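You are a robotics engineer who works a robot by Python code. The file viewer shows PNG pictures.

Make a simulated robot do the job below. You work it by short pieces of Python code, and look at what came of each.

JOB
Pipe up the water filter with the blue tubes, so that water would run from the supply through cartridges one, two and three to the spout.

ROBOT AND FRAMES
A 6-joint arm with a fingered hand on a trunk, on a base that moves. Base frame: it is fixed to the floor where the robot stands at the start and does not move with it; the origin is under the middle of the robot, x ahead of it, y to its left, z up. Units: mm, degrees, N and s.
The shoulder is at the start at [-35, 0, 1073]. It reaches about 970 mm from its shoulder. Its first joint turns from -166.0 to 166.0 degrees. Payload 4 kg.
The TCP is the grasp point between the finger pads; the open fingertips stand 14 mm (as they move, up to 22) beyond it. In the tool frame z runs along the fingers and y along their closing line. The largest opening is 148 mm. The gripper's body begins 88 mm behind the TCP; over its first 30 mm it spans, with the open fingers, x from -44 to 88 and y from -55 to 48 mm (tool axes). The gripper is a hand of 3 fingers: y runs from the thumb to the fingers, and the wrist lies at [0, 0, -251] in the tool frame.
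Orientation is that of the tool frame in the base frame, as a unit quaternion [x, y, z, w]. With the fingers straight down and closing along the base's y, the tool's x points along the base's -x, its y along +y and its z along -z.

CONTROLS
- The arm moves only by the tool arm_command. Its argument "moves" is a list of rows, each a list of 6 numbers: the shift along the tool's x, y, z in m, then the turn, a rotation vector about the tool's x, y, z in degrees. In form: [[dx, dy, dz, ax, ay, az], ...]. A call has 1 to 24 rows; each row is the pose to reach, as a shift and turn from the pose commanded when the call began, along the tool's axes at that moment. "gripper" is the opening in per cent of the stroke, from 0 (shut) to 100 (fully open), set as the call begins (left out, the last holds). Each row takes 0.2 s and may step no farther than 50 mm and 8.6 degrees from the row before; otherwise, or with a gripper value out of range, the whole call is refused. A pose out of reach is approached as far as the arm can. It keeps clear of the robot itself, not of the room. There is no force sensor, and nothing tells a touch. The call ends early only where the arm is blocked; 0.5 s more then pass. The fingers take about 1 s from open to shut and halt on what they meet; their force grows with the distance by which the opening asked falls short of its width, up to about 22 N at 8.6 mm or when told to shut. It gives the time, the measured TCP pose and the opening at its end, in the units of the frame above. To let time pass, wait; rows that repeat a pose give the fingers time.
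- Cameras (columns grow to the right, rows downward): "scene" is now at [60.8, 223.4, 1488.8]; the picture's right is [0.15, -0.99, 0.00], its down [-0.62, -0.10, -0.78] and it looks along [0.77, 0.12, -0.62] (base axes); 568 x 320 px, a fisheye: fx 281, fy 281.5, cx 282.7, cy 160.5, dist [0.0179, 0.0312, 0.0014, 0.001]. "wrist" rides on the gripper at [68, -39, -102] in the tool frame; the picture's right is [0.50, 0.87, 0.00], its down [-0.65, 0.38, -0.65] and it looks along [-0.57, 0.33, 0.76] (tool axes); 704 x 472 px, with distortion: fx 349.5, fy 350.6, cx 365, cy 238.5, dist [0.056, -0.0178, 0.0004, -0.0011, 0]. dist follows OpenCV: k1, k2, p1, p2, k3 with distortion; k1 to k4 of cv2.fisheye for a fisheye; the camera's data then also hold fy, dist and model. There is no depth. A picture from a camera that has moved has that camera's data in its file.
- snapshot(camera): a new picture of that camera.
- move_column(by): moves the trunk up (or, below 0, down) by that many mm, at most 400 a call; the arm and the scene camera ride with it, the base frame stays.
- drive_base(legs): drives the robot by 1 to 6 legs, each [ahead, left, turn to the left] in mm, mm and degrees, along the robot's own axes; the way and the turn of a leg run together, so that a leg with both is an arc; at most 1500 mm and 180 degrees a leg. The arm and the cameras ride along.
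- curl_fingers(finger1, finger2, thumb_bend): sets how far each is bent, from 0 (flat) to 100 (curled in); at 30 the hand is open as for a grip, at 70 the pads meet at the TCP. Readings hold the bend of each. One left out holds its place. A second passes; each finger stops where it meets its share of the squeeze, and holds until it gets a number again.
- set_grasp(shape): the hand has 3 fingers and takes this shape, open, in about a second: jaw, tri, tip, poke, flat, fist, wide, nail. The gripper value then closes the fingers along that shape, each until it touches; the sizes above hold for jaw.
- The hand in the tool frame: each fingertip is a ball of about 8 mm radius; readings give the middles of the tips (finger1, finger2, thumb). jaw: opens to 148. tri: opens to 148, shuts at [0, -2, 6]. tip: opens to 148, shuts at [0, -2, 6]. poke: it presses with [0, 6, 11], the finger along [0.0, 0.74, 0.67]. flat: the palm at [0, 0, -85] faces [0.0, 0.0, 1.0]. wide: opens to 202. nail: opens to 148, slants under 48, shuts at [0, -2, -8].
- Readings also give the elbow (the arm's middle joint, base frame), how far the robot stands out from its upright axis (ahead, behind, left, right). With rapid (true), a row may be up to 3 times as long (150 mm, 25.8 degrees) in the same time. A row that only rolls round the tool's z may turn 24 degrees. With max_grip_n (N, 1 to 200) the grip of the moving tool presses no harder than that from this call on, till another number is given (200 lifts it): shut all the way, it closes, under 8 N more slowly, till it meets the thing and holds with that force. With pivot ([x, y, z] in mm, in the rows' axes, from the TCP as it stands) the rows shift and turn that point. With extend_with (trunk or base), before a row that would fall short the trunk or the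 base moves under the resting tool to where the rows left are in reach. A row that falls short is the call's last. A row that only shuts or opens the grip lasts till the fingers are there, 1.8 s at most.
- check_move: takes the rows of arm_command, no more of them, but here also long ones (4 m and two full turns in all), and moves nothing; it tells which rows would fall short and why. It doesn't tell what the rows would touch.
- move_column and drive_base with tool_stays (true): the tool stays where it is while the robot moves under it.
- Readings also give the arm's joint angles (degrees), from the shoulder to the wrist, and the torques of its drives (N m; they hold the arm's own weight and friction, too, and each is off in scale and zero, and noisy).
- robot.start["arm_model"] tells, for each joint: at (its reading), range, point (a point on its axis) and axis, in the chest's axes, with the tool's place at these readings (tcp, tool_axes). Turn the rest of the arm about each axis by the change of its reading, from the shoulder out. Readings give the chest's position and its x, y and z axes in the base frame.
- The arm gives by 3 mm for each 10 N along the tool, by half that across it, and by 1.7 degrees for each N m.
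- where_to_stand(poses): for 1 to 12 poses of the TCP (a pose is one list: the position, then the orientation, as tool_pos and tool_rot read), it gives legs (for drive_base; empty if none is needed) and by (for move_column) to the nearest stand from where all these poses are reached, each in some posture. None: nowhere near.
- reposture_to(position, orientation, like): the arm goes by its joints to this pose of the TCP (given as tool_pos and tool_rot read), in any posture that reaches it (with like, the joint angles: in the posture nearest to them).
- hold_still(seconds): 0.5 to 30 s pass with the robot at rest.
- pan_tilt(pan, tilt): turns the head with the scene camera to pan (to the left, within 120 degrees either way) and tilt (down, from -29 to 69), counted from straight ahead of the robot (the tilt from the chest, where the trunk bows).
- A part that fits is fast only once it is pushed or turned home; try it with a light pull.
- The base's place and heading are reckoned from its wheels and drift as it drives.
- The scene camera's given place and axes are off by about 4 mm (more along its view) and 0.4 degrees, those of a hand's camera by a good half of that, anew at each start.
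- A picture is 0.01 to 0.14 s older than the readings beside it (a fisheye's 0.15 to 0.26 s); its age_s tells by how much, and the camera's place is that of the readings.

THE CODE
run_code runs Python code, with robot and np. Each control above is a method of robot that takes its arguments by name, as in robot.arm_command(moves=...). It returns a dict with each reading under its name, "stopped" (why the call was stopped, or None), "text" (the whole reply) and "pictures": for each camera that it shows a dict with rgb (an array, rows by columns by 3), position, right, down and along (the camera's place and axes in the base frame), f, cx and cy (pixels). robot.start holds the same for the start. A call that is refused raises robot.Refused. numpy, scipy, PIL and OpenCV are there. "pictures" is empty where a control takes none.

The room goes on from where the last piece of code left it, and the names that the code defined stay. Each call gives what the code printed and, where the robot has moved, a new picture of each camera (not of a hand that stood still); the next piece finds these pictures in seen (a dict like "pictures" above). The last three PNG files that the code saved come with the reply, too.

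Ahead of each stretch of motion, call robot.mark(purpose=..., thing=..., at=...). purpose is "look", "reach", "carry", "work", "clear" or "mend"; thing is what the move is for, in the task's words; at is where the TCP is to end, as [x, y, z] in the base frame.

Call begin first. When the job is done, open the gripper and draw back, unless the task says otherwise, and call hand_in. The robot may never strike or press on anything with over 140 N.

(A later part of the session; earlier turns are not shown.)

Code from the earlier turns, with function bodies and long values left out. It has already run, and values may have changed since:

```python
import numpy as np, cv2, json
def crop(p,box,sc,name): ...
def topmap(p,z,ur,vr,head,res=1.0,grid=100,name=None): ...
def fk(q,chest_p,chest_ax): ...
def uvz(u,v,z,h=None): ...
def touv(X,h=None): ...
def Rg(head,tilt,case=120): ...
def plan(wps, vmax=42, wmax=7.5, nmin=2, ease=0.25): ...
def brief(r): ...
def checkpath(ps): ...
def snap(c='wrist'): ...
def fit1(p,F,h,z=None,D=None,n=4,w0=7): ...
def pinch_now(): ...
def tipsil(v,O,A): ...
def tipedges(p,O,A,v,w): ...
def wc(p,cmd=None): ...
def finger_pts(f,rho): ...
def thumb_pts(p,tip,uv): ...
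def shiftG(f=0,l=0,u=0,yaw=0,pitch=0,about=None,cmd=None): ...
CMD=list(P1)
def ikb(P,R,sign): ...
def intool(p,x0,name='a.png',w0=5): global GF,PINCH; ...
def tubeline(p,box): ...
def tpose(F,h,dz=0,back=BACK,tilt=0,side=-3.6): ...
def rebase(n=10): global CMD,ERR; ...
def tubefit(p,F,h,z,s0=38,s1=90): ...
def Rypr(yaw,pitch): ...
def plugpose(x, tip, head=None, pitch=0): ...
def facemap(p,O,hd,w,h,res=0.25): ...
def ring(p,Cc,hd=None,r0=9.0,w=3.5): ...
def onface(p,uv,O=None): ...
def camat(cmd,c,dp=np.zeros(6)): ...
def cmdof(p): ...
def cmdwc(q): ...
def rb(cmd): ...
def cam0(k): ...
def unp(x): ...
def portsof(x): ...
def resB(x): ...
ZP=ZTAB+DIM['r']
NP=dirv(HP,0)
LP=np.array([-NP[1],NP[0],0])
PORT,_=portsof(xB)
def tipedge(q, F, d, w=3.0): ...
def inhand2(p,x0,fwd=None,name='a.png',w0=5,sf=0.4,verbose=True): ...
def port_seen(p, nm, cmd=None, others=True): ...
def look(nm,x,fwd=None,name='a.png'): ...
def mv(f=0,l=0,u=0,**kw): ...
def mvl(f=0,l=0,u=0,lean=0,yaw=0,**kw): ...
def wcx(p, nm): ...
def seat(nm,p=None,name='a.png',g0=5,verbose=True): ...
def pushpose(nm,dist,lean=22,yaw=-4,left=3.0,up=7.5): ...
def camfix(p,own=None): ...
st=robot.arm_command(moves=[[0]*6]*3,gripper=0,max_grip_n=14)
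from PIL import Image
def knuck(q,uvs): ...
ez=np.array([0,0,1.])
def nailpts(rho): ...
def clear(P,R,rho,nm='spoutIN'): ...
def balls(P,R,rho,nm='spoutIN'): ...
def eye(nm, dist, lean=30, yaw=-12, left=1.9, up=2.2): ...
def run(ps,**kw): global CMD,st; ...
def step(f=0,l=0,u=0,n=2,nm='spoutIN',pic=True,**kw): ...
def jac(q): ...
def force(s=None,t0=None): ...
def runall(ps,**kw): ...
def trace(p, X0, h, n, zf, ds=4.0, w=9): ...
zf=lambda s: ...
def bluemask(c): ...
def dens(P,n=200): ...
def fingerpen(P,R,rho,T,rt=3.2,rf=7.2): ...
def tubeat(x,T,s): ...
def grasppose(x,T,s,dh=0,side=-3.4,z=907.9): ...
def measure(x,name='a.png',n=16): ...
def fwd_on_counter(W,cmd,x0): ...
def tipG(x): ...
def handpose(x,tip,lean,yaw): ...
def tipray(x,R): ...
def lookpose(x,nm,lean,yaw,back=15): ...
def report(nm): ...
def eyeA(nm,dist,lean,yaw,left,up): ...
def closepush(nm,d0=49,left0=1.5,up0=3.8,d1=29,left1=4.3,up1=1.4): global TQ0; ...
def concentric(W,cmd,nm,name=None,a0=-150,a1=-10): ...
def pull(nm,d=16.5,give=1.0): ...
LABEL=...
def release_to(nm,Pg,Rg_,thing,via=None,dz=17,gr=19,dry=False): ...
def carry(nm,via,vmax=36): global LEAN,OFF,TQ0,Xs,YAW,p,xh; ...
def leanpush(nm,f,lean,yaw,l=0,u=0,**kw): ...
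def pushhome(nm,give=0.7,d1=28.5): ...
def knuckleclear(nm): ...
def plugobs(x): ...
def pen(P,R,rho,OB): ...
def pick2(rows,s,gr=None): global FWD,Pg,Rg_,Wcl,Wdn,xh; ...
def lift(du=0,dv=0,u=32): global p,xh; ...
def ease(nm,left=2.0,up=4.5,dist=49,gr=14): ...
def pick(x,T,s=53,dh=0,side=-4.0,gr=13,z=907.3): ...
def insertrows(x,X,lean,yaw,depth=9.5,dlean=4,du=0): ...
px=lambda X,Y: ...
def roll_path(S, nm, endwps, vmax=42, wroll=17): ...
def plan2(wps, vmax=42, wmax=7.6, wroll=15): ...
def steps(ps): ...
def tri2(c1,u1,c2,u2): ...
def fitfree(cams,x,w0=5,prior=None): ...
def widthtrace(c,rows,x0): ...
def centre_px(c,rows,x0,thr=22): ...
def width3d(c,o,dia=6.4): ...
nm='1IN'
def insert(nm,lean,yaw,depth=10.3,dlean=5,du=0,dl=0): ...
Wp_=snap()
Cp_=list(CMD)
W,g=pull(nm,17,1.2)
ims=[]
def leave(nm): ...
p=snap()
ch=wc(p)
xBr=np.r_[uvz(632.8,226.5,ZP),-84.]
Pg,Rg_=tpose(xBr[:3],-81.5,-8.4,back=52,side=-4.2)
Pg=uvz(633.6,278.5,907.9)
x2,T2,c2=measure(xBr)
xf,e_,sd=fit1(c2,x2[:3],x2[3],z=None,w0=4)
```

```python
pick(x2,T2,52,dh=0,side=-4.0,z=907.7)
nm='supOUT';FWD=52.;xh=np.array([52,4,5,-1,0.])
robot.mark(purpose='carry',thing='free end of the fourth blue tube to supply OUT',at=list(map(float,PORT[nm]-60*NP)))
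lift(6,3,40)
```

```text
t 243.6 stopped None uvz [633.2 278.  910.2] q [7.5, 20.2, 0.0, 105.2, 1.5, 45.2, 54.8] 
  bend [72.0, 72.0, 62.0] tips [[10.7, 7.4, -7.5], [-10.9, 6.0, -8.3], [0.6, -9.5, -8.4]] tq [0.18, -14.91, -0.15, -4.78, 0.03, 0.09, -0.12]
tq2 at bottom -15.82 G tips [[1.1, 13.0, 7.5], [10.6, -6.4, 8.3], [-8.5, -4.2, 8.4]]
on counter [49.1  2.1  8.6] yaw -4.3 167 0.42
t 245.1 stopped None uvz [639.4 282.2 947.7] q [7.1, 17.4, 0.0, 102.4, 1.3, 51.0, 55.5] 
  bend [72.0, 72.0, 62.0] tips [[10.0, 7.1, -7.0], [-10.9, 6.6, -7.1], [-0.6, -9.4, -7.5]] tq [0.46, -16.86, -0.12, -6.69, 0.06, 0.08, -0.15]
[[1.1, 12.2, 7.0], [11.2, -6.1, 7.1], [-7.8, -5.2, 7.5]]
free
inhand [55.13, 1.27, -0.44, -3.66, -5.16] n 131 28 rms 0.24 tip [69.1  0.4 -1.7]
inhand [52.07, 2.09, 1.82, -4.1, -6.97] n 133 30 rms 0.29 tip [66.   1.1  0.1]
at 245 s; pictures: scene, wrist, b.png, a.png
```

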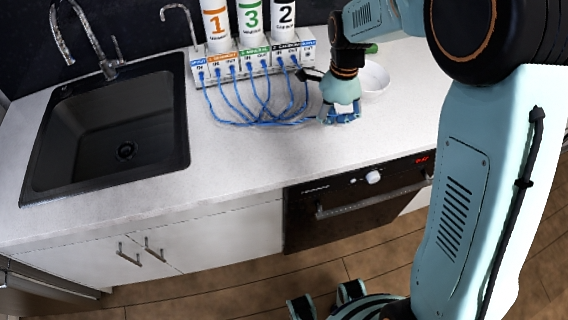

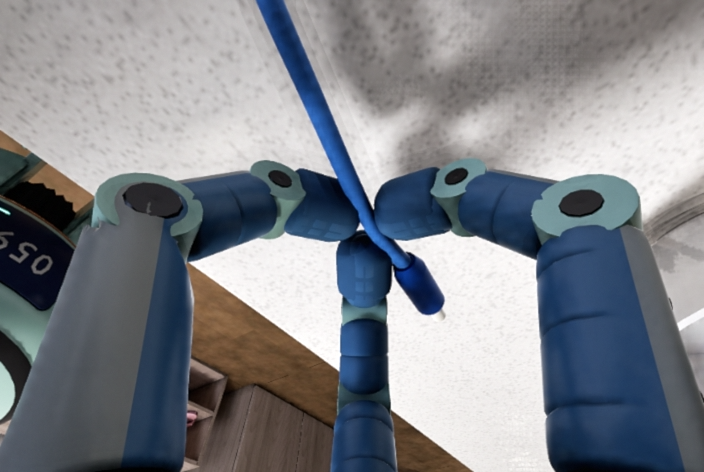

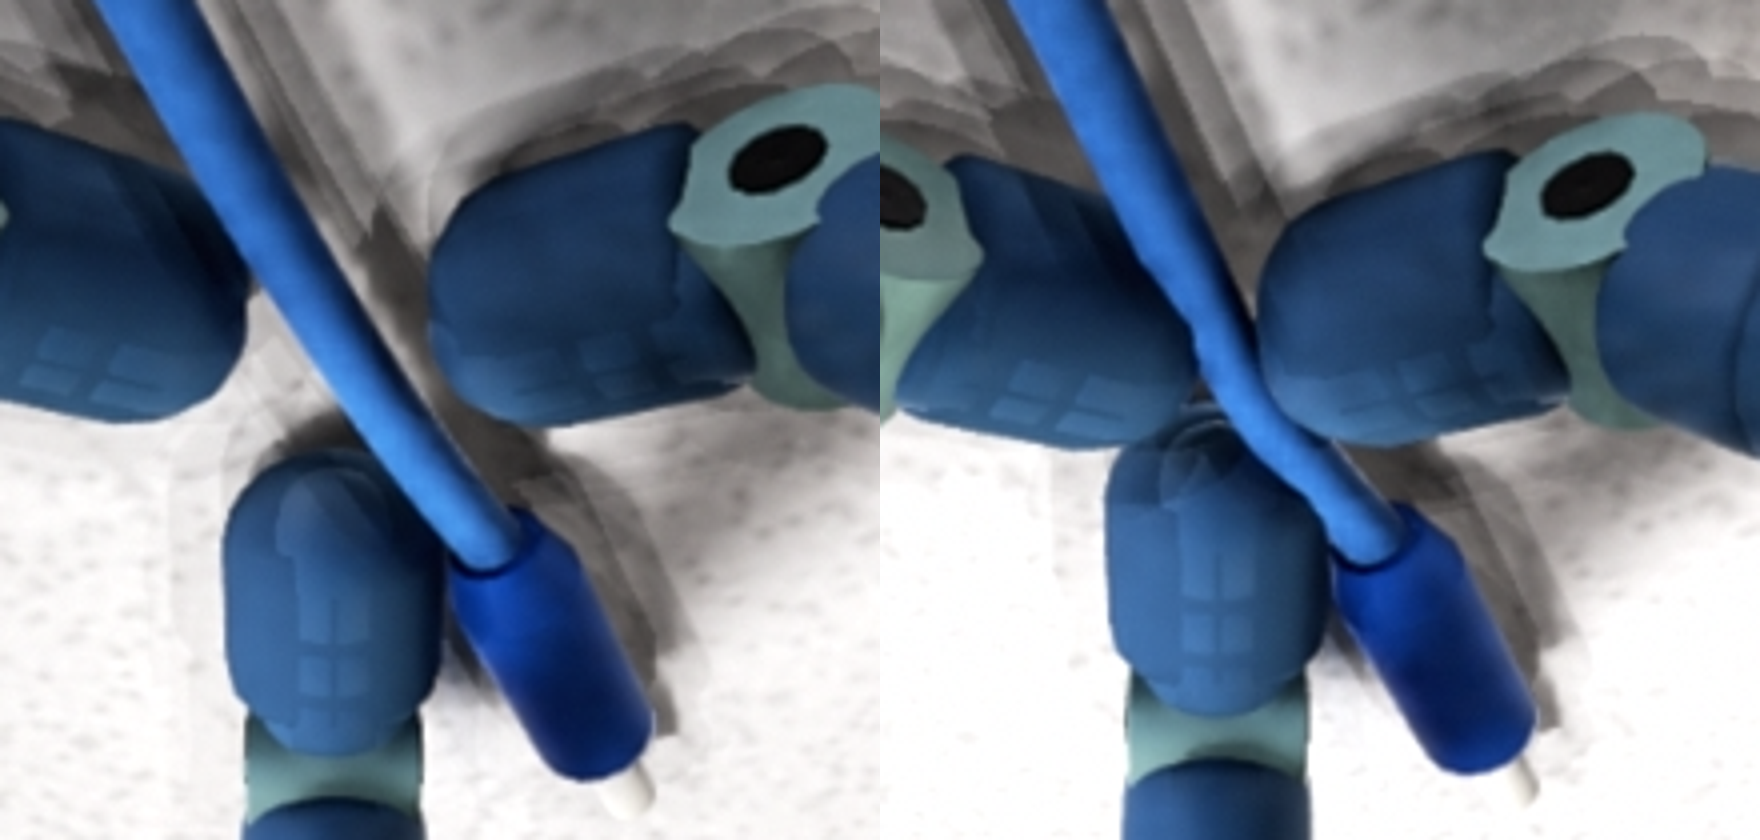

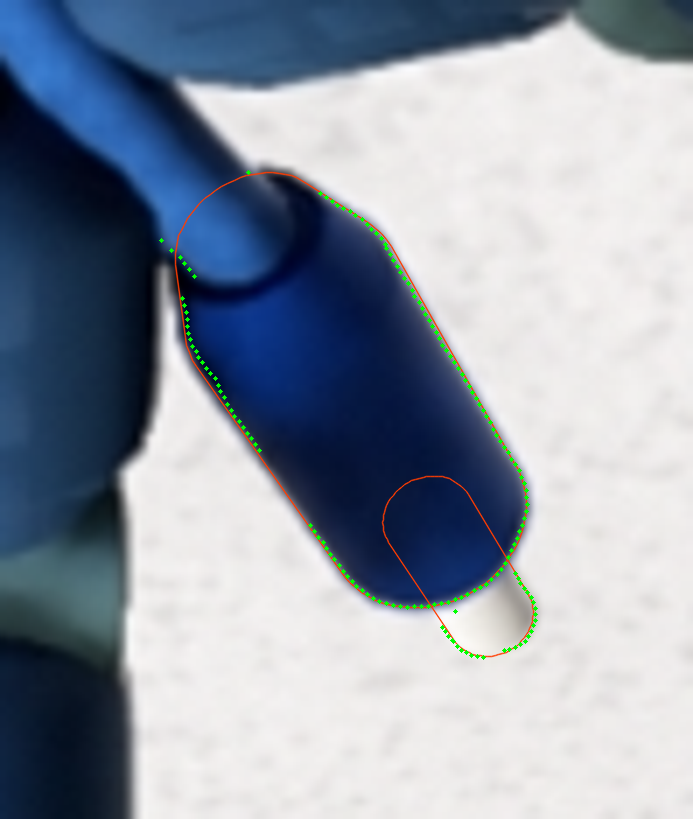

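```python
FWD=51.5;via_dh=-10
carry(nm,[(uvz(668,284,990),Rg(-62,0,120)),(uvz(715,274,992),Rg(-28,0,120))])
```

```text
[[643.0, 283.0, 955.0], [652.0, 284.0, 971.0], [662.0, 284.0, 987.0], [673.0, 284.0, 990.0], [683.0, 282.0, 991.0], [692.0, 280.0, 992.0], [702.0, 277.0, 992.0], [712.0, 275.0, 992.0], [722.0, 272.0, 991.0], [731.0, 270.0, 986.0], [740.0, 268.0, 979.0], [752.0, 266.0, 972.0], [771.0, 265.0, 967.0], [795.0, 265.0, 964.0], [807.0, 265.0, 963.0]] 27.4
n 15 qmin [  6.4  17.    0.   65.2   0.8  51.9 -37.7   0. ] qmax [  7.   36.8   0.  101.3   2.2  63.7  53.2   0. ] end [  6.9  36.8   0.   65.2   2.2  61.5 -37.7   0. ]
t 248.6 stopped None uvz [806.2 264.6 963.5] q [7.0, 36.7, 0.0, 65.1, 2.2, 61.7, -37.5] 
  bend [73.0, 72.0, 62.0] tips [[10.0, 7.1, -7.0], [-10.9, 6.6, -7.1], [-0.6, -9.4, -7.5]] tq [0.1, -22.14, -0.21, -7.39, -0.11, -0.04, -0.09]
inhand [51.86, 1.34, 1.66, -3.97, -6.57] n 117 33 rms 0.21 tip [65.8  0.4  0.1]
inhand [51.51, 1.45, 1.93, -3.89, -6.74] n 114 33 rms 0.19 tip [65.5  0.5  0.3]
supOUT on plane [887.8 264.2 964.6] r 8.98 72 0.02 by size [887.4 264.3 964.9]
tip-port (fwd,left,up) [-15.6   0.8   6.3] [-15.2   0.7   6. ] dir yaw,pitch [-3.9  0.2]
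off [0.2 1.1 1.8] port seen [ 0.  -1.4 -2.2]
at 249 s; pictures: scene, wrist, a.png
```

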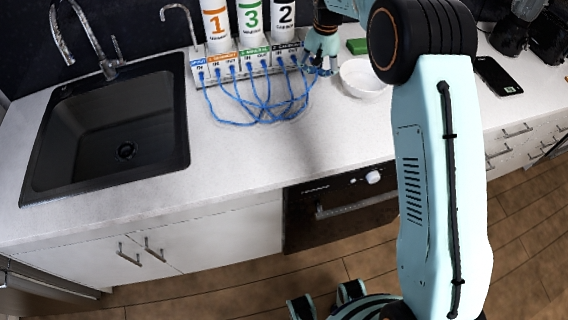

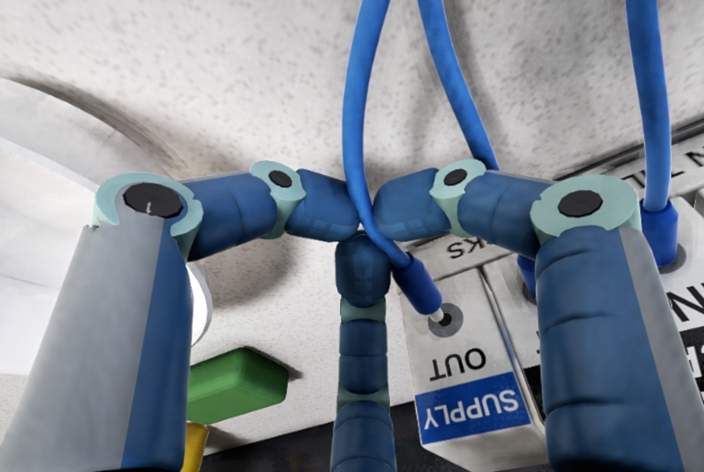

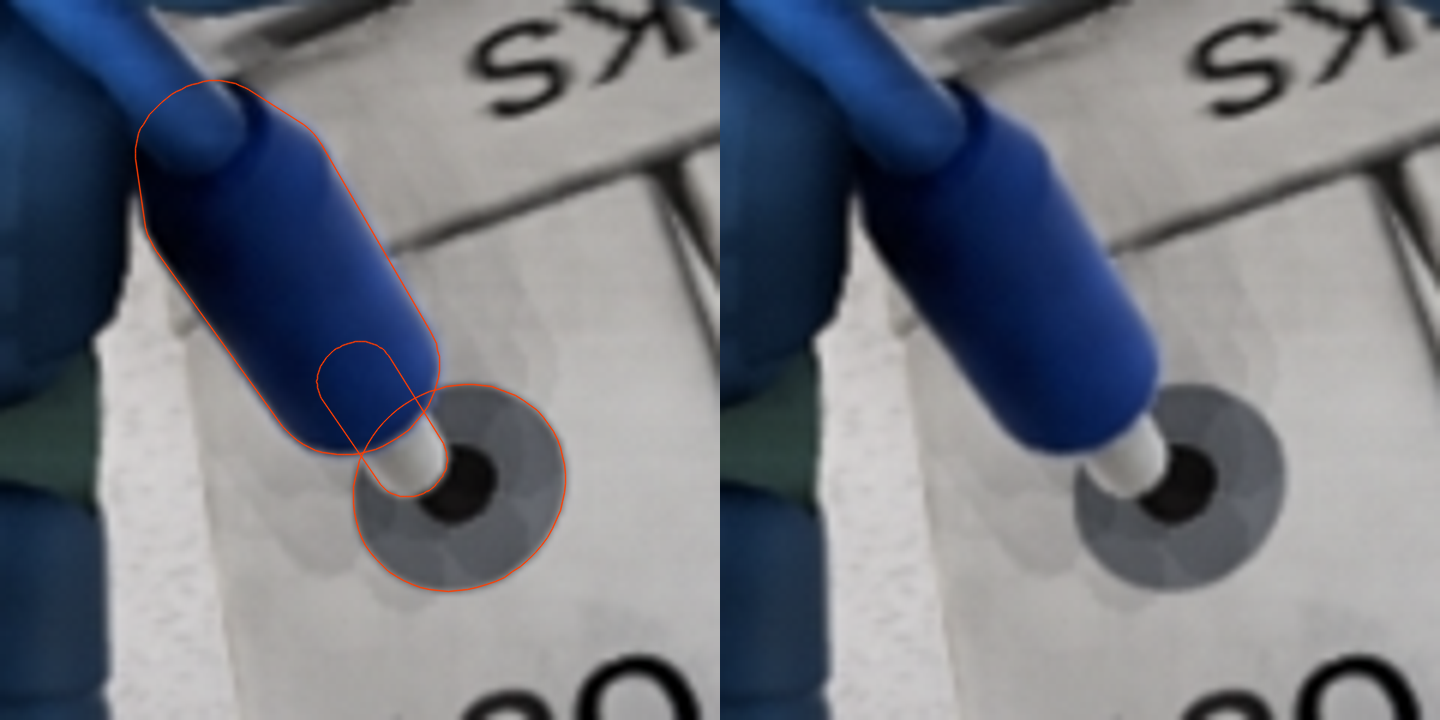

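```python
xs=insert(nm,8,1.5,12,10,-1.0,-1.3)
```

```text
[25.5, 22.5, 18.6, 15.7, 14.4, 12.2, 10.1, 8.1, 7.5, 7.4, 7.3]
t 251.3 stop None cmd [-51.6  -4.9 -12.3] meas [-54.8  -6.3 -11.7] balls [[-55.2, 8.1, -5.9], [-44.7, -11.2, -3.0], [-62.3, -10.7, -7.8]] tq [0.27, -22.07, -0.2, -8.56, 0.12, -0.87, -0.1] F [ 3.8  0.1 -0.5]
supOUT gap,yaw,pitch [6.21, -2.22, -2.22] n 87 rms 0.28 rings [('2IN', 37, np.float64(8.85)), ('supOUT', 59, np.float64(8.84))] cam off [-2.   0.5  2. ] front in hand [48.4  3.4 -4.6] tq6 -0.87
at 251 s; pictures: scene, wrist, a.png
```

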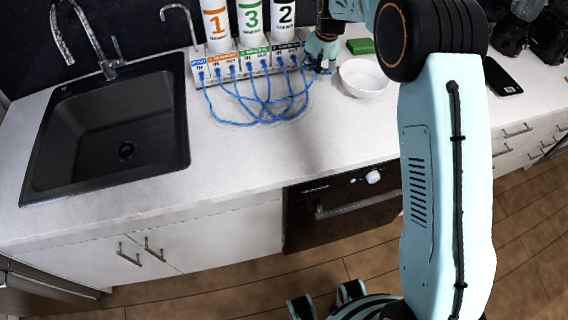

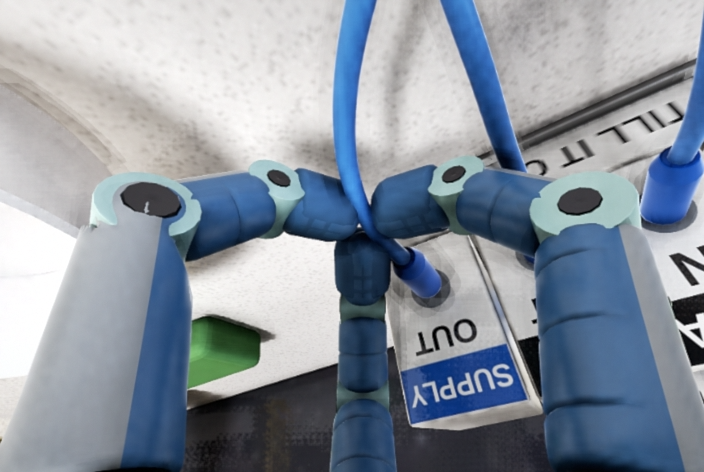

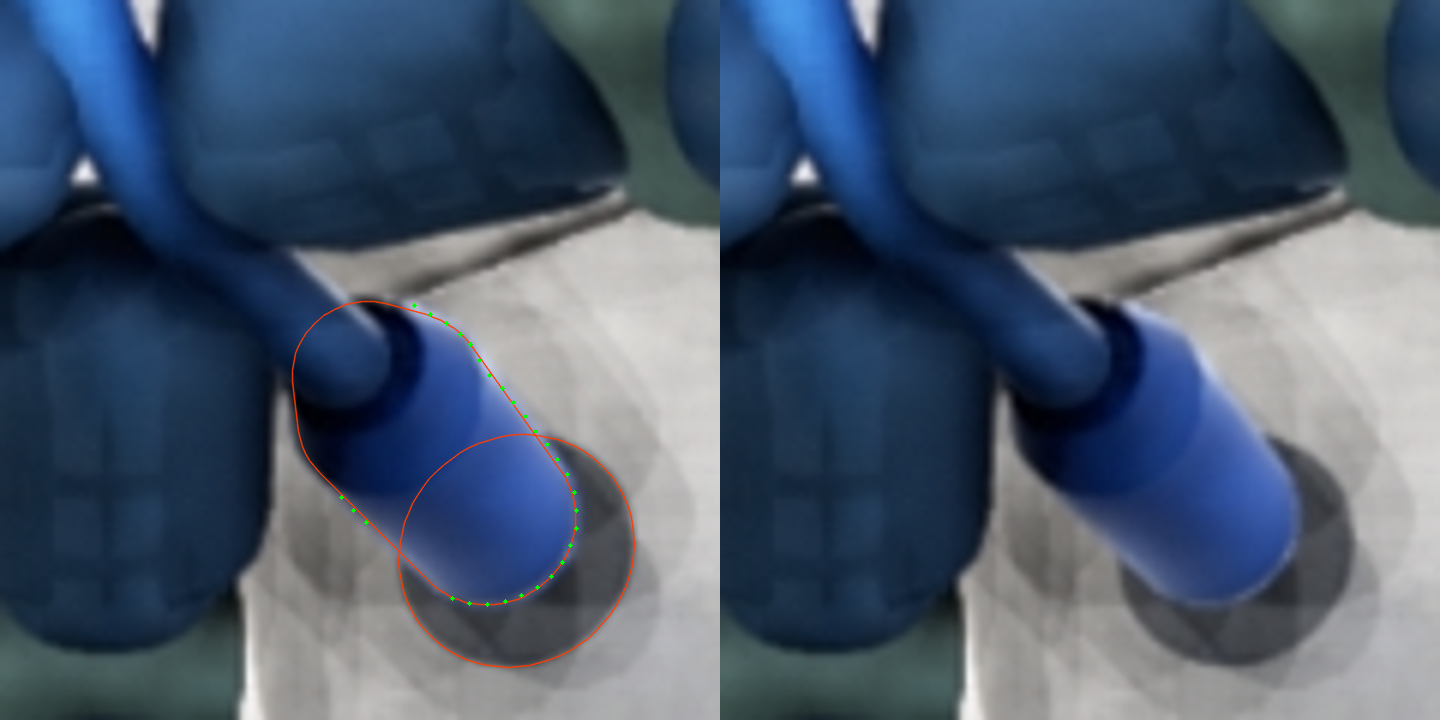

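```python
robot.mark(purpose='work',thing='press the tube end home in '+LABEL[nm],at=list(map(float,CMD[0]+15*NP)))
xs=leanpush(nm,15.5,26,-6,0.3,-0.2,max_grip_n=6)
TQ0=np.array([0.2,-20.8,0,-7.0,0,-.4,-.08]);print(force())
Wp_=snap();g,im=concentric(Wp_,CMD,nm,True);crop(Wp_,(260,100,500,340),4,'b.png');print(knuckleclear(nm))
```

```text
[6.9, 6.2, 5.1, 4.1, 3.1, 2.4, 2.1]
t 253.1 stop None cmd [-35.2  -5.  -12.1] meas [-39.1  -5.8 -14.2] balls [[-41.0, 7.0, -6.3], [-36.4, -9.7, -0.1], [-47.1, -9.3, -9.2]] tq [-1.83, -25.04, -0.11, -11.44, 0.32, -2.51, -0.02] F [10.4  1.7  1.5]
supOUT gap,yaw,pitch [2.02, -3.82, -9.15] n 87 rms 0.51 rings [('supOUT', 47, np.float64(8.78))] cam off [-1.3  1.  -1.6] front in hand [36.6  7.7 -2.2] tq6 -2.51
[7.5 1.8 4.4]
supOUT ring [-0.8  2.1] 8.79 63 sleeve off [-0.44, 0.2] 37 view [-0.32, -0.36] gap 0.3
8.4
at 254 s; pictures: scene, wrist, a.png, b.png
```

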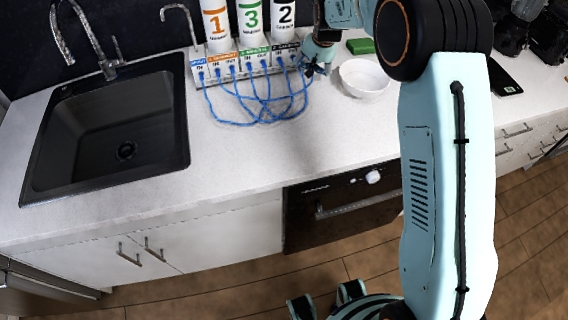

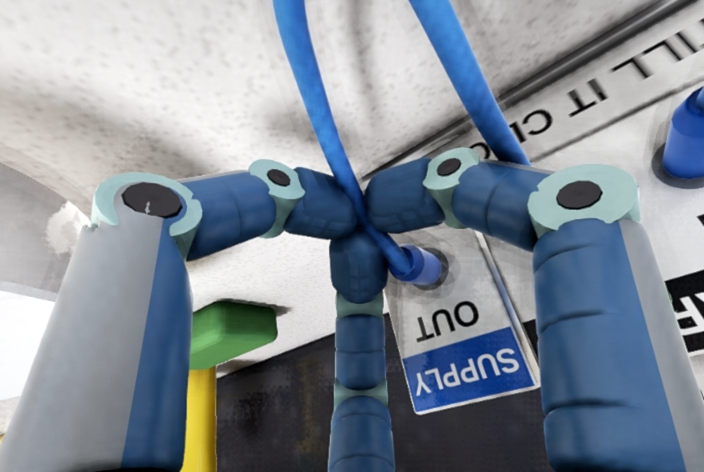

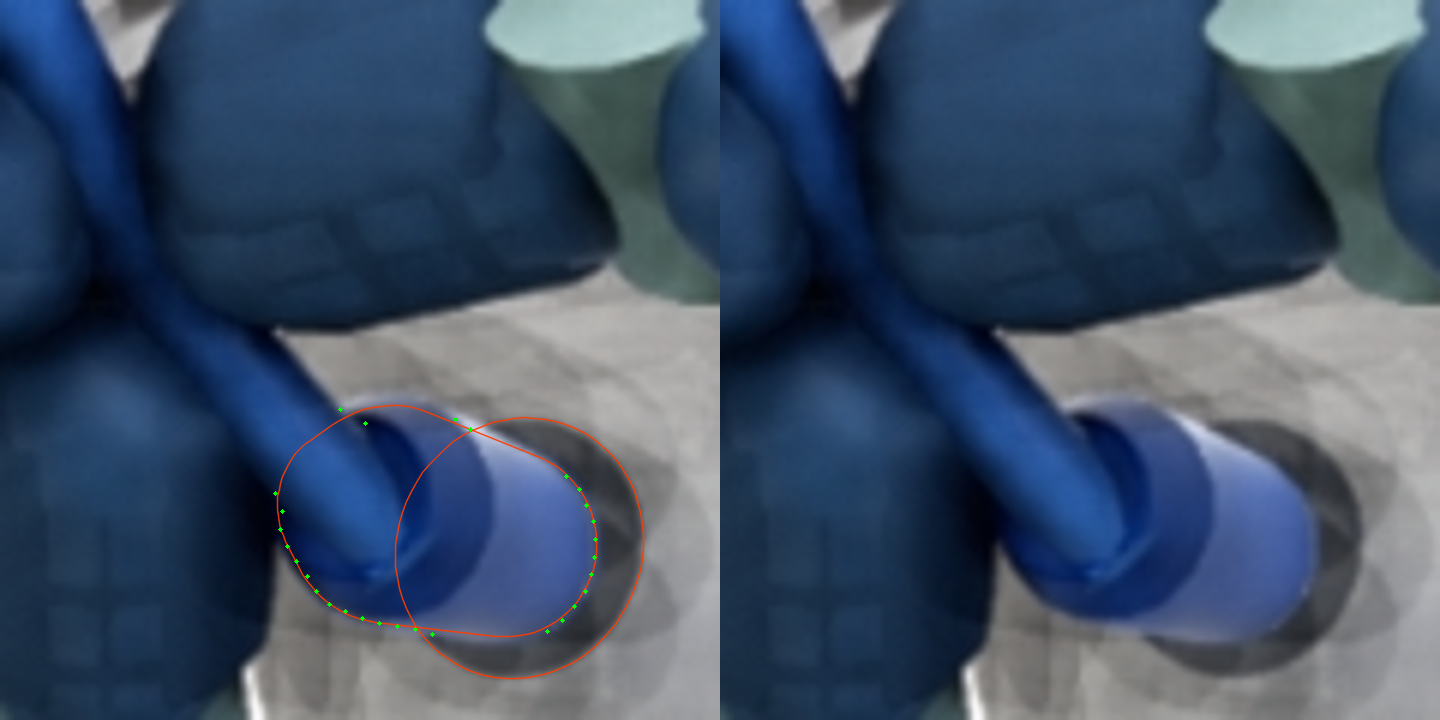

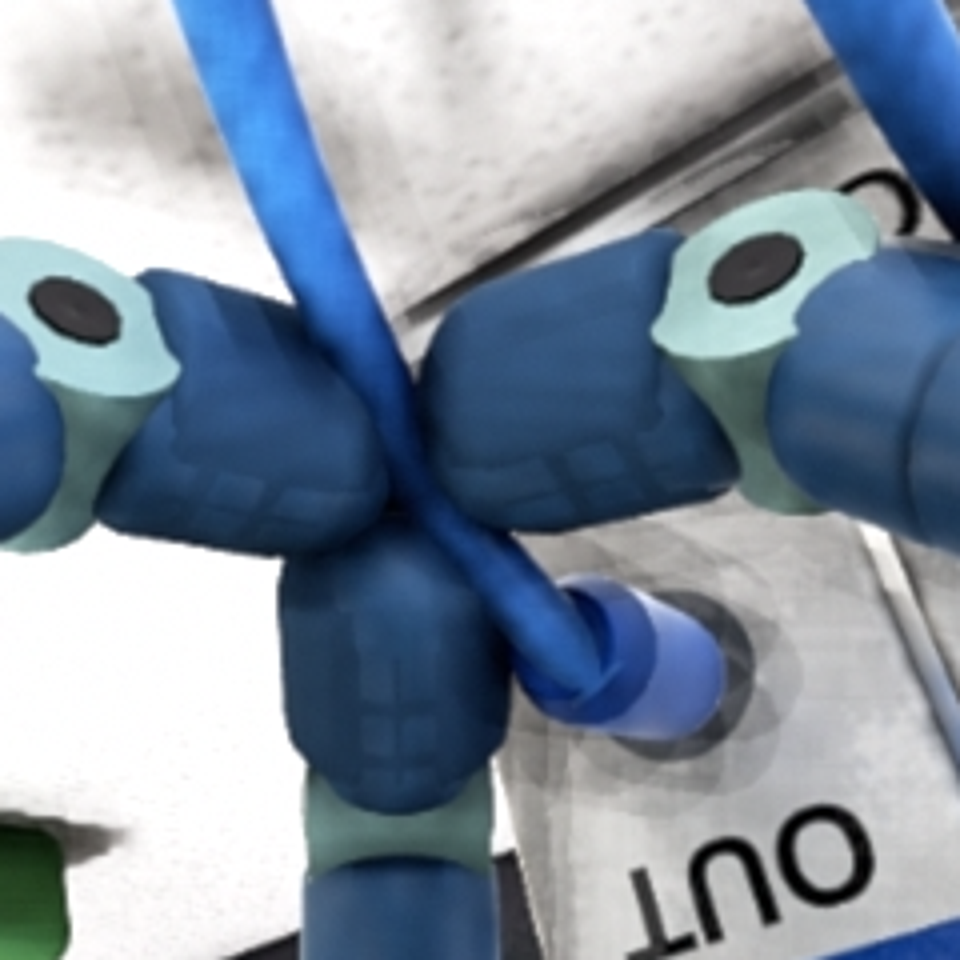

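```python
OFF=np.array([-1.0,1.0,1.6])
tgt=eyeA(nm,47.5,30,-9,1.5,4.3)
robot.mark(purpose='mend',thing='tilted tube end at supply OUT',at=list(map(float,tgt[0])))
run([(CMD[0]-4*NP+.5*ez,CMD[1]),(CMD[0]-8*NP+ez,CMD[1])],max_grip_n=4)
ps=plan([tuple(CMD),tgt],vmax=4,wmax=3,nmin=3);print([float(clear(*w,18,nm)) for w in ps])
run(ps,gripper=14);report(nm)
W=snap();xs=seat(nm,W,g0=3);concentric(W,CMD,nm);crop(W,(260,100,500,340),4,'b.png')
```

```text
[8.7, 10.5, 11.5, 12.0]
t 255.8 stop None cmd [-42.5  -3.1 -12.8] meas [-43.4  -3.9 -13. ] balls [[-43.9, 15.7, -5.4], [-34.2, -14.2, 2.7], [-62.5, -10.0, -13.4]] tq [-1.77, -21.11, -0.07, -7.56, 0.17, -0.8, 0.02] F [ 2.   2.2 -0.1]
supOUT gap,yaw,pitch [5.11, -3.38, 0.18] n 77 rms 0.63 rings [('supOUT', 51, np.float64(8.98))] cam off [0.4 0.5 1.3] front in hand [37.   8.7 -8.1] tq6 -0.8
supOUT ring [-0.7 -1.6] 8.97 64 sleeve off [-1.23, -1.67] 37 view [-0.35, -0.28] gap 4.46
at 256 s; pictures: scene, wrist, a.png, b.png
```

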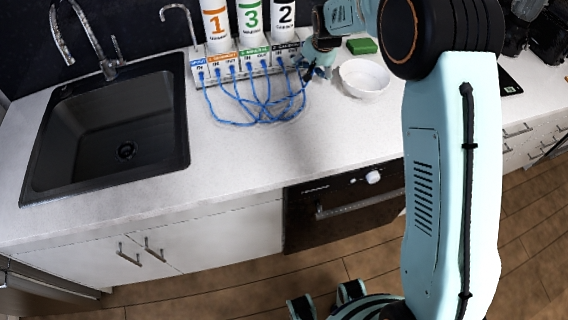

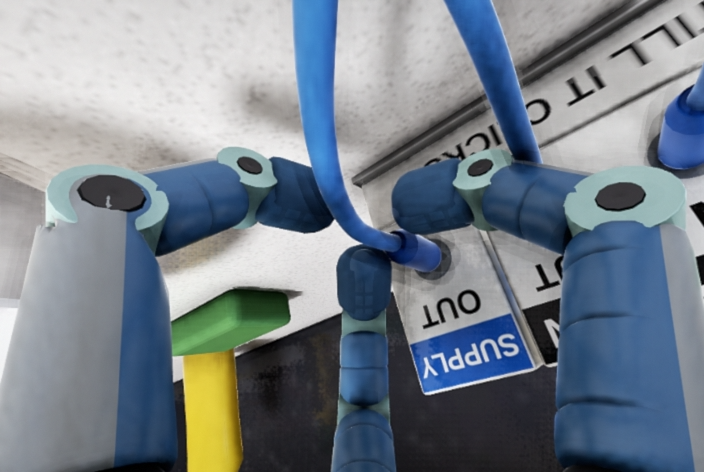

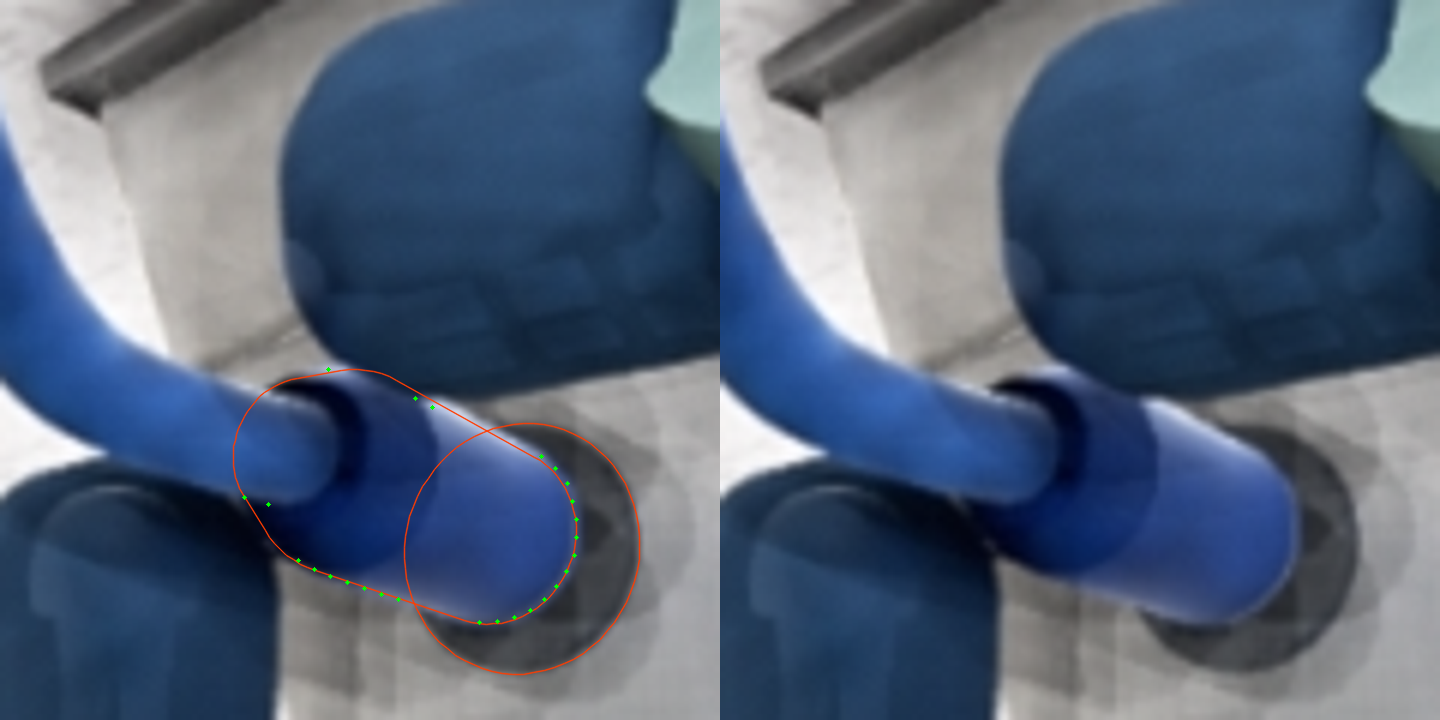

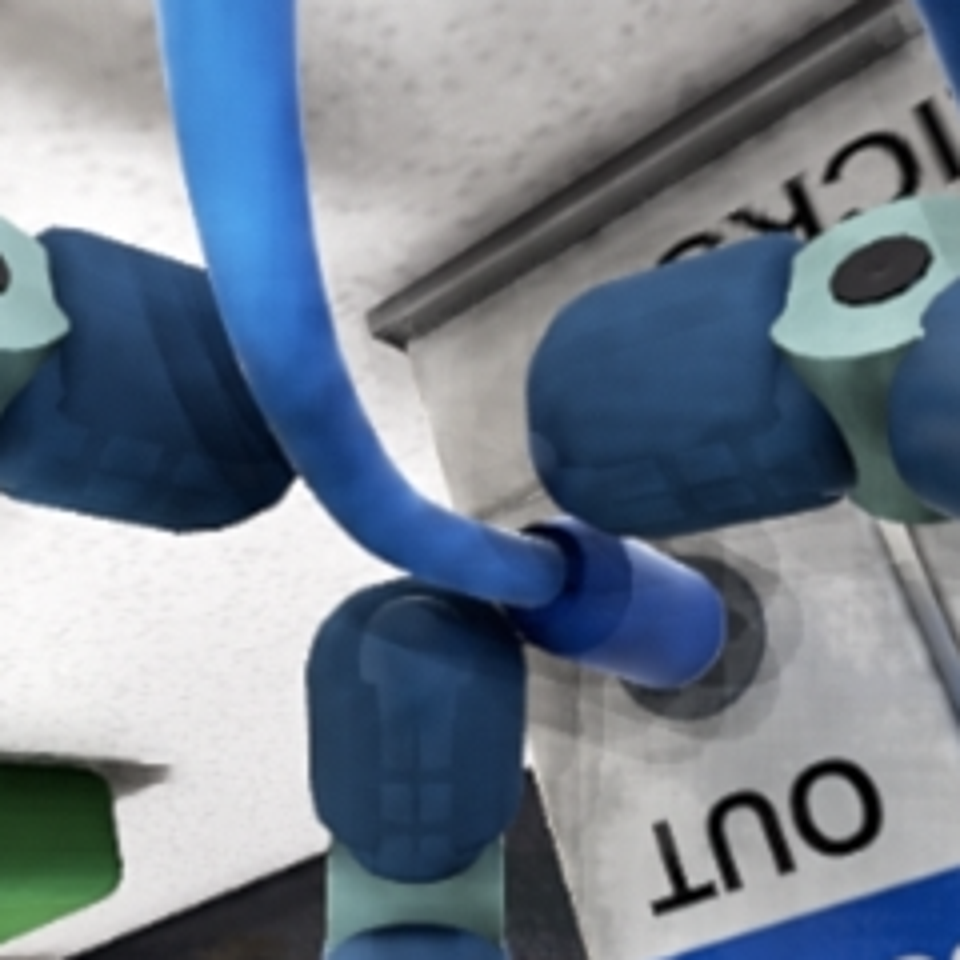

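```python
OFF=np.array([-0.4,0.8,1.4])
robot.mark(purpose='work',thing='press the tube end home in '+LABEL[nm],at=list(map(float,eyeA(nm,27,30,-12,3,1.4)[0])))
Wc_,b=closepush(nm,d0=47.5,left0=1.5,up0=1.8)
TQ0=np.array([0.2,-20.8,0,-7.0,0,-.45,-.08])
Wp_,g=pushhome(nm,give=-0.3,d1=27.0);print('knuckle',knuckleclear(nm))
```

```text
t 257.0 stop None cmd [-43.2  -3.1 -10.1] meas [-43.1  -3.8  -8.9] balls [[-44.3, 9.2, -3.8], [-39.5, -8.5, -0.5], [-55.1, -5.7, -8.9]] tq [-0.21, -19.62, -0.12, -7.09, -0.04, -0.33, -0.08] F [0. 0. 0.]
pinch 18.6 push 20.5 left -1.2 up 0.4
t 258.4 stop None cmd [-22.7  -4.   -9.8] meas [-27.9  -5.2  -8. ] balls [[-28.6, 7.3, -4.5], [-24.9, -10.2, -0.1], [-33.6, -5.3, -7.8]] tq [-1.49, -21.63, -0.16, -11.82, 0.12, -3.16, -0.08] F [12.6  0.8 -0.2]
supOUT ring [ 1.9 -0.5] 8.65 57 sleeve off [0.36, -0.15] 37 view [-0.46, -0.36] gap -0.33
knuckle 3.4
at 258 s; pictures: scene, wrist, a.png, b.png
```

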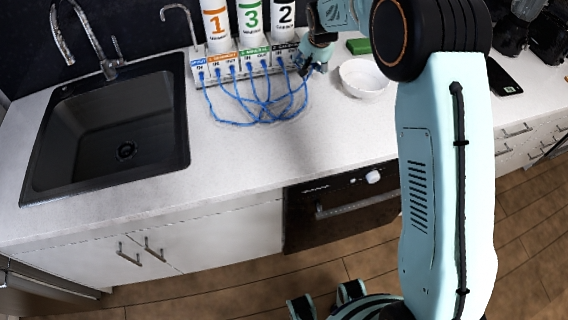

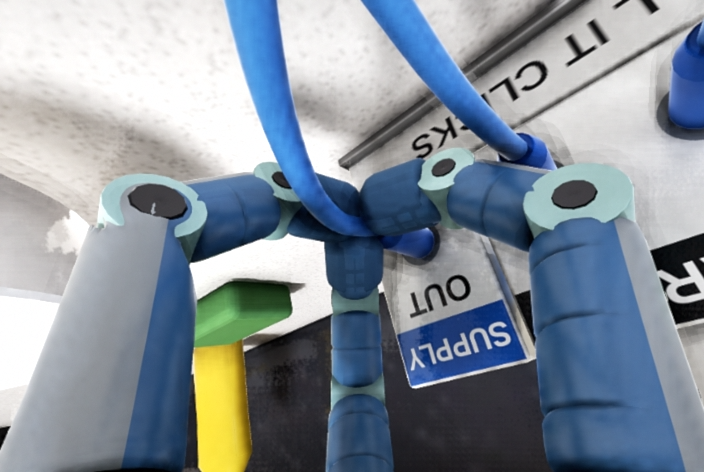

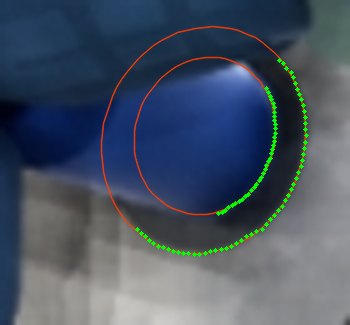

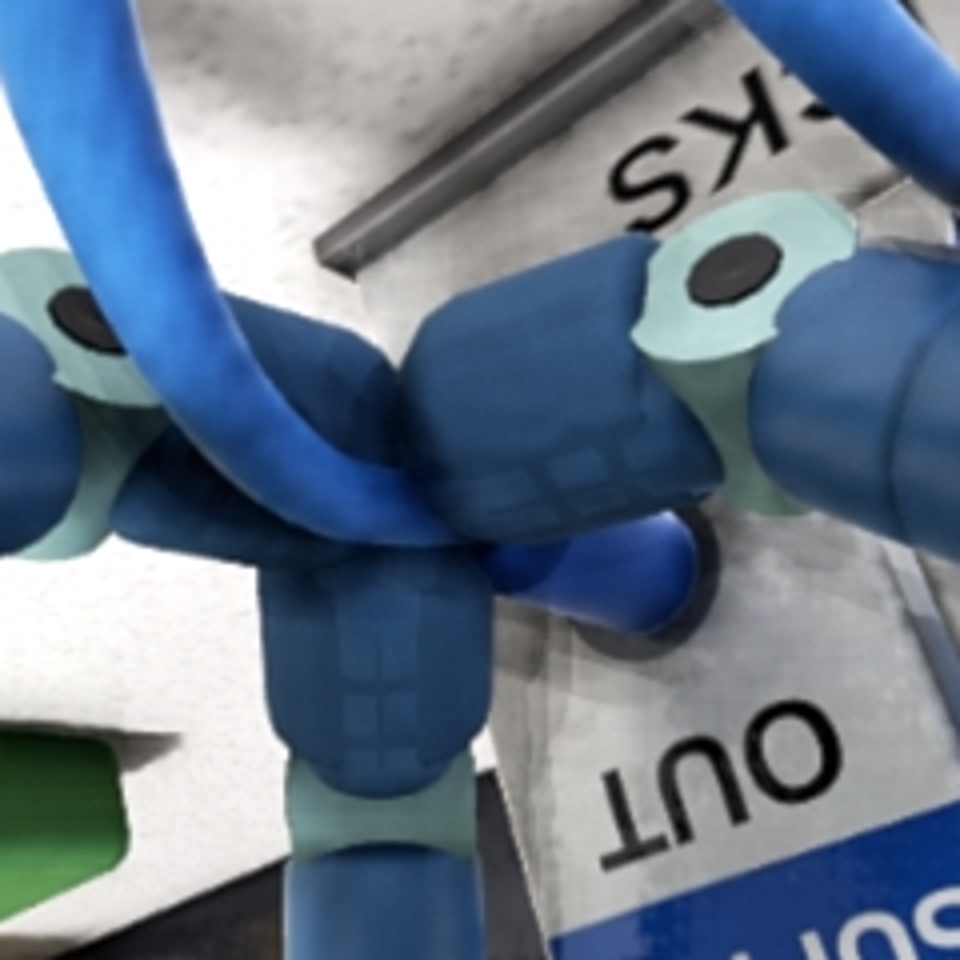

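```python
W,g=pull(nm,18,-0.5);crop(W,(260,100,500,340),4,'b.png')
```

```text
t 259.5 stop None cmd [-40.7  -4.5  -9.8] meas [-36.4  -6.8  -7.9] balls [[-45.2, 8.1, -4.5], [-40.5, -9.5, 0.4], [-49.7, -6.0, -6.7]] tq [0.28, -19.07, -0.12, -4.05, -0.1, 1.44, -0.07] F [-8.3  0.2 -0.4]
supOUT ring [-3.3 -3.4] 9.27 61 sleeve off [0.51, -0.28] 37 view [-0.39, -0.31] gap -0.44
at 260 s; pictures: scene, wrist, a.png, b.png
```

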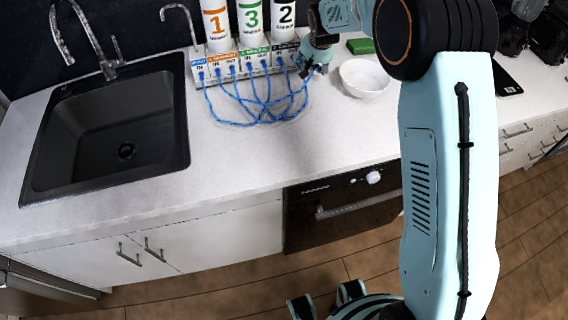

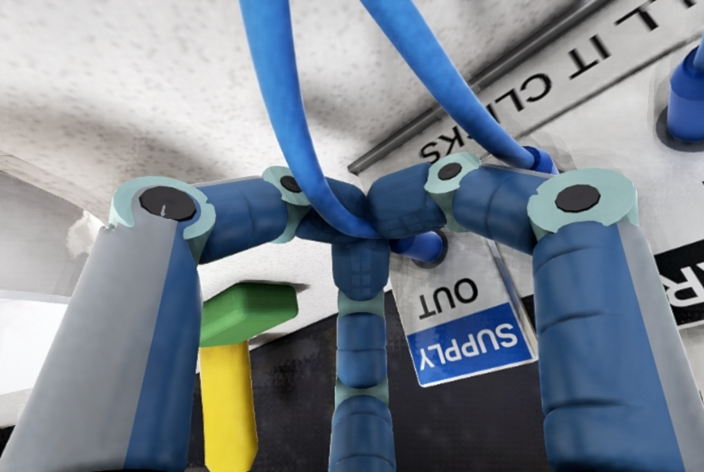

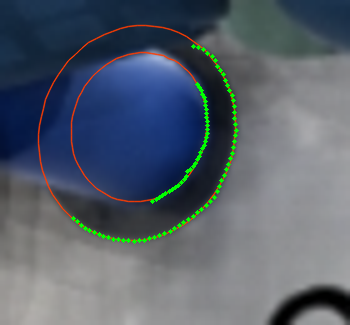

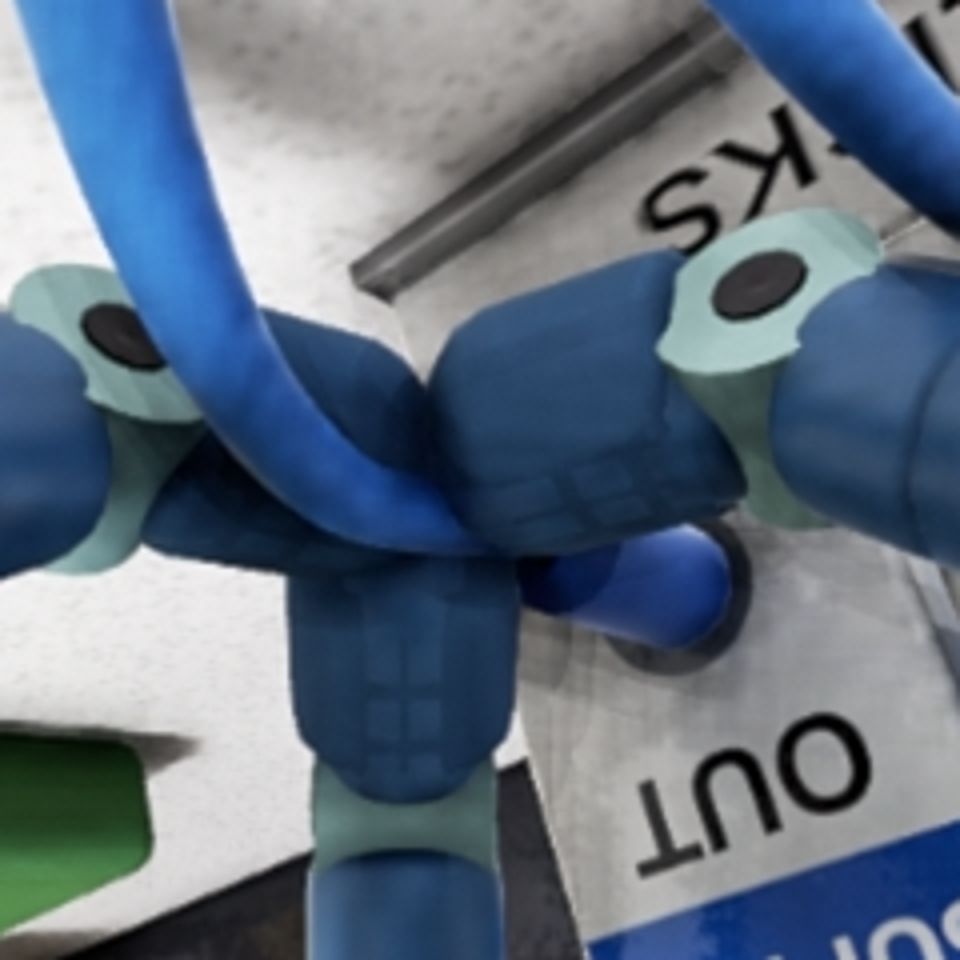

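```python
S=(CMD[0]-1*LP,CMD[1]);Pend=uvz(748,424,1052)
wps=[S,eyeA(nm,60,20,-3,8,-2),eyeA(nm,90,7,4,13,-36),(uvz(772,300,1035),Rg(27,0,120)),(Pend,Rg(42.5,0,120))]
ps=[S]+plan(wps,vmax=36,wmax=7.5);print([touv(w[0]).round(0).tolist() for w in ps],[float(clear(*w,23,nm)) for w in ps[:6]])
k=next(i for i,w in enumerate(ps) if w[0][2]>1015)+1
robot.mark(purpose='clear',thing='water filter',at=list(map(float,Pend)))
checkpath(ps);run(ps[:k],gripper=19,max_grip_n=4);run(ps[k:],gripper=100);brief(st)
p=snap();Image.fromarray(p['rgb']).resize((1760,1180),Image.BICUBIC).save('a.png')
crop(snap('scene'),(170,0,400,150),7,'b.png')
```

```text
[[847.0, 261.0, 957.0], [845.0, 260.0, 957.0], [839.0, 259.0, 958.0], [829.0, 257.0, 960.0], [815.0, 254.0, 974.0], [799.0, 253.0, 993.0], [785.0, 268.0, 1016.0], [774.0, 294.0, 1033.0], [764.0, 324.0, 1041.0], [757.0, 356.0, 1047.0], [751.0, 388.0, 1051.0], [749.0, 413.0, 1052.0], [748.0, 424.0, 1052.0]] [8.0, 8.3, 10.3, 12.4, 24.7, 39.3]
n 13 qmin [ -8.8  27.7   0.   61.7  -5.8  26.3 -51.    0. ] qmax [  8.6  34.    0.   84.    4.2  76.5 -18.5   0. ] end [ -8.8  27.9   0.   66.   -1.5  76.4 -51.    0. ]
t 263.7 stopped None uvz [ 746.9  423.4 1054.4] q [-8.9, 28.2, 0.0, 65.2, -1.6, 77.3, -51.0] 
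  bend [30.0, 30.0, 30.0] tips [[70.9, 41.2, 6.3], [-70.5, 40.8, 5.8], [-0.6, -81.8, 6.5]] tq [-0.74, -20.46, -0.08, -7.44, 0.03, 0.1, -0.12]
at 264 s; pictures: scene, wrist, a.png, b.png
```

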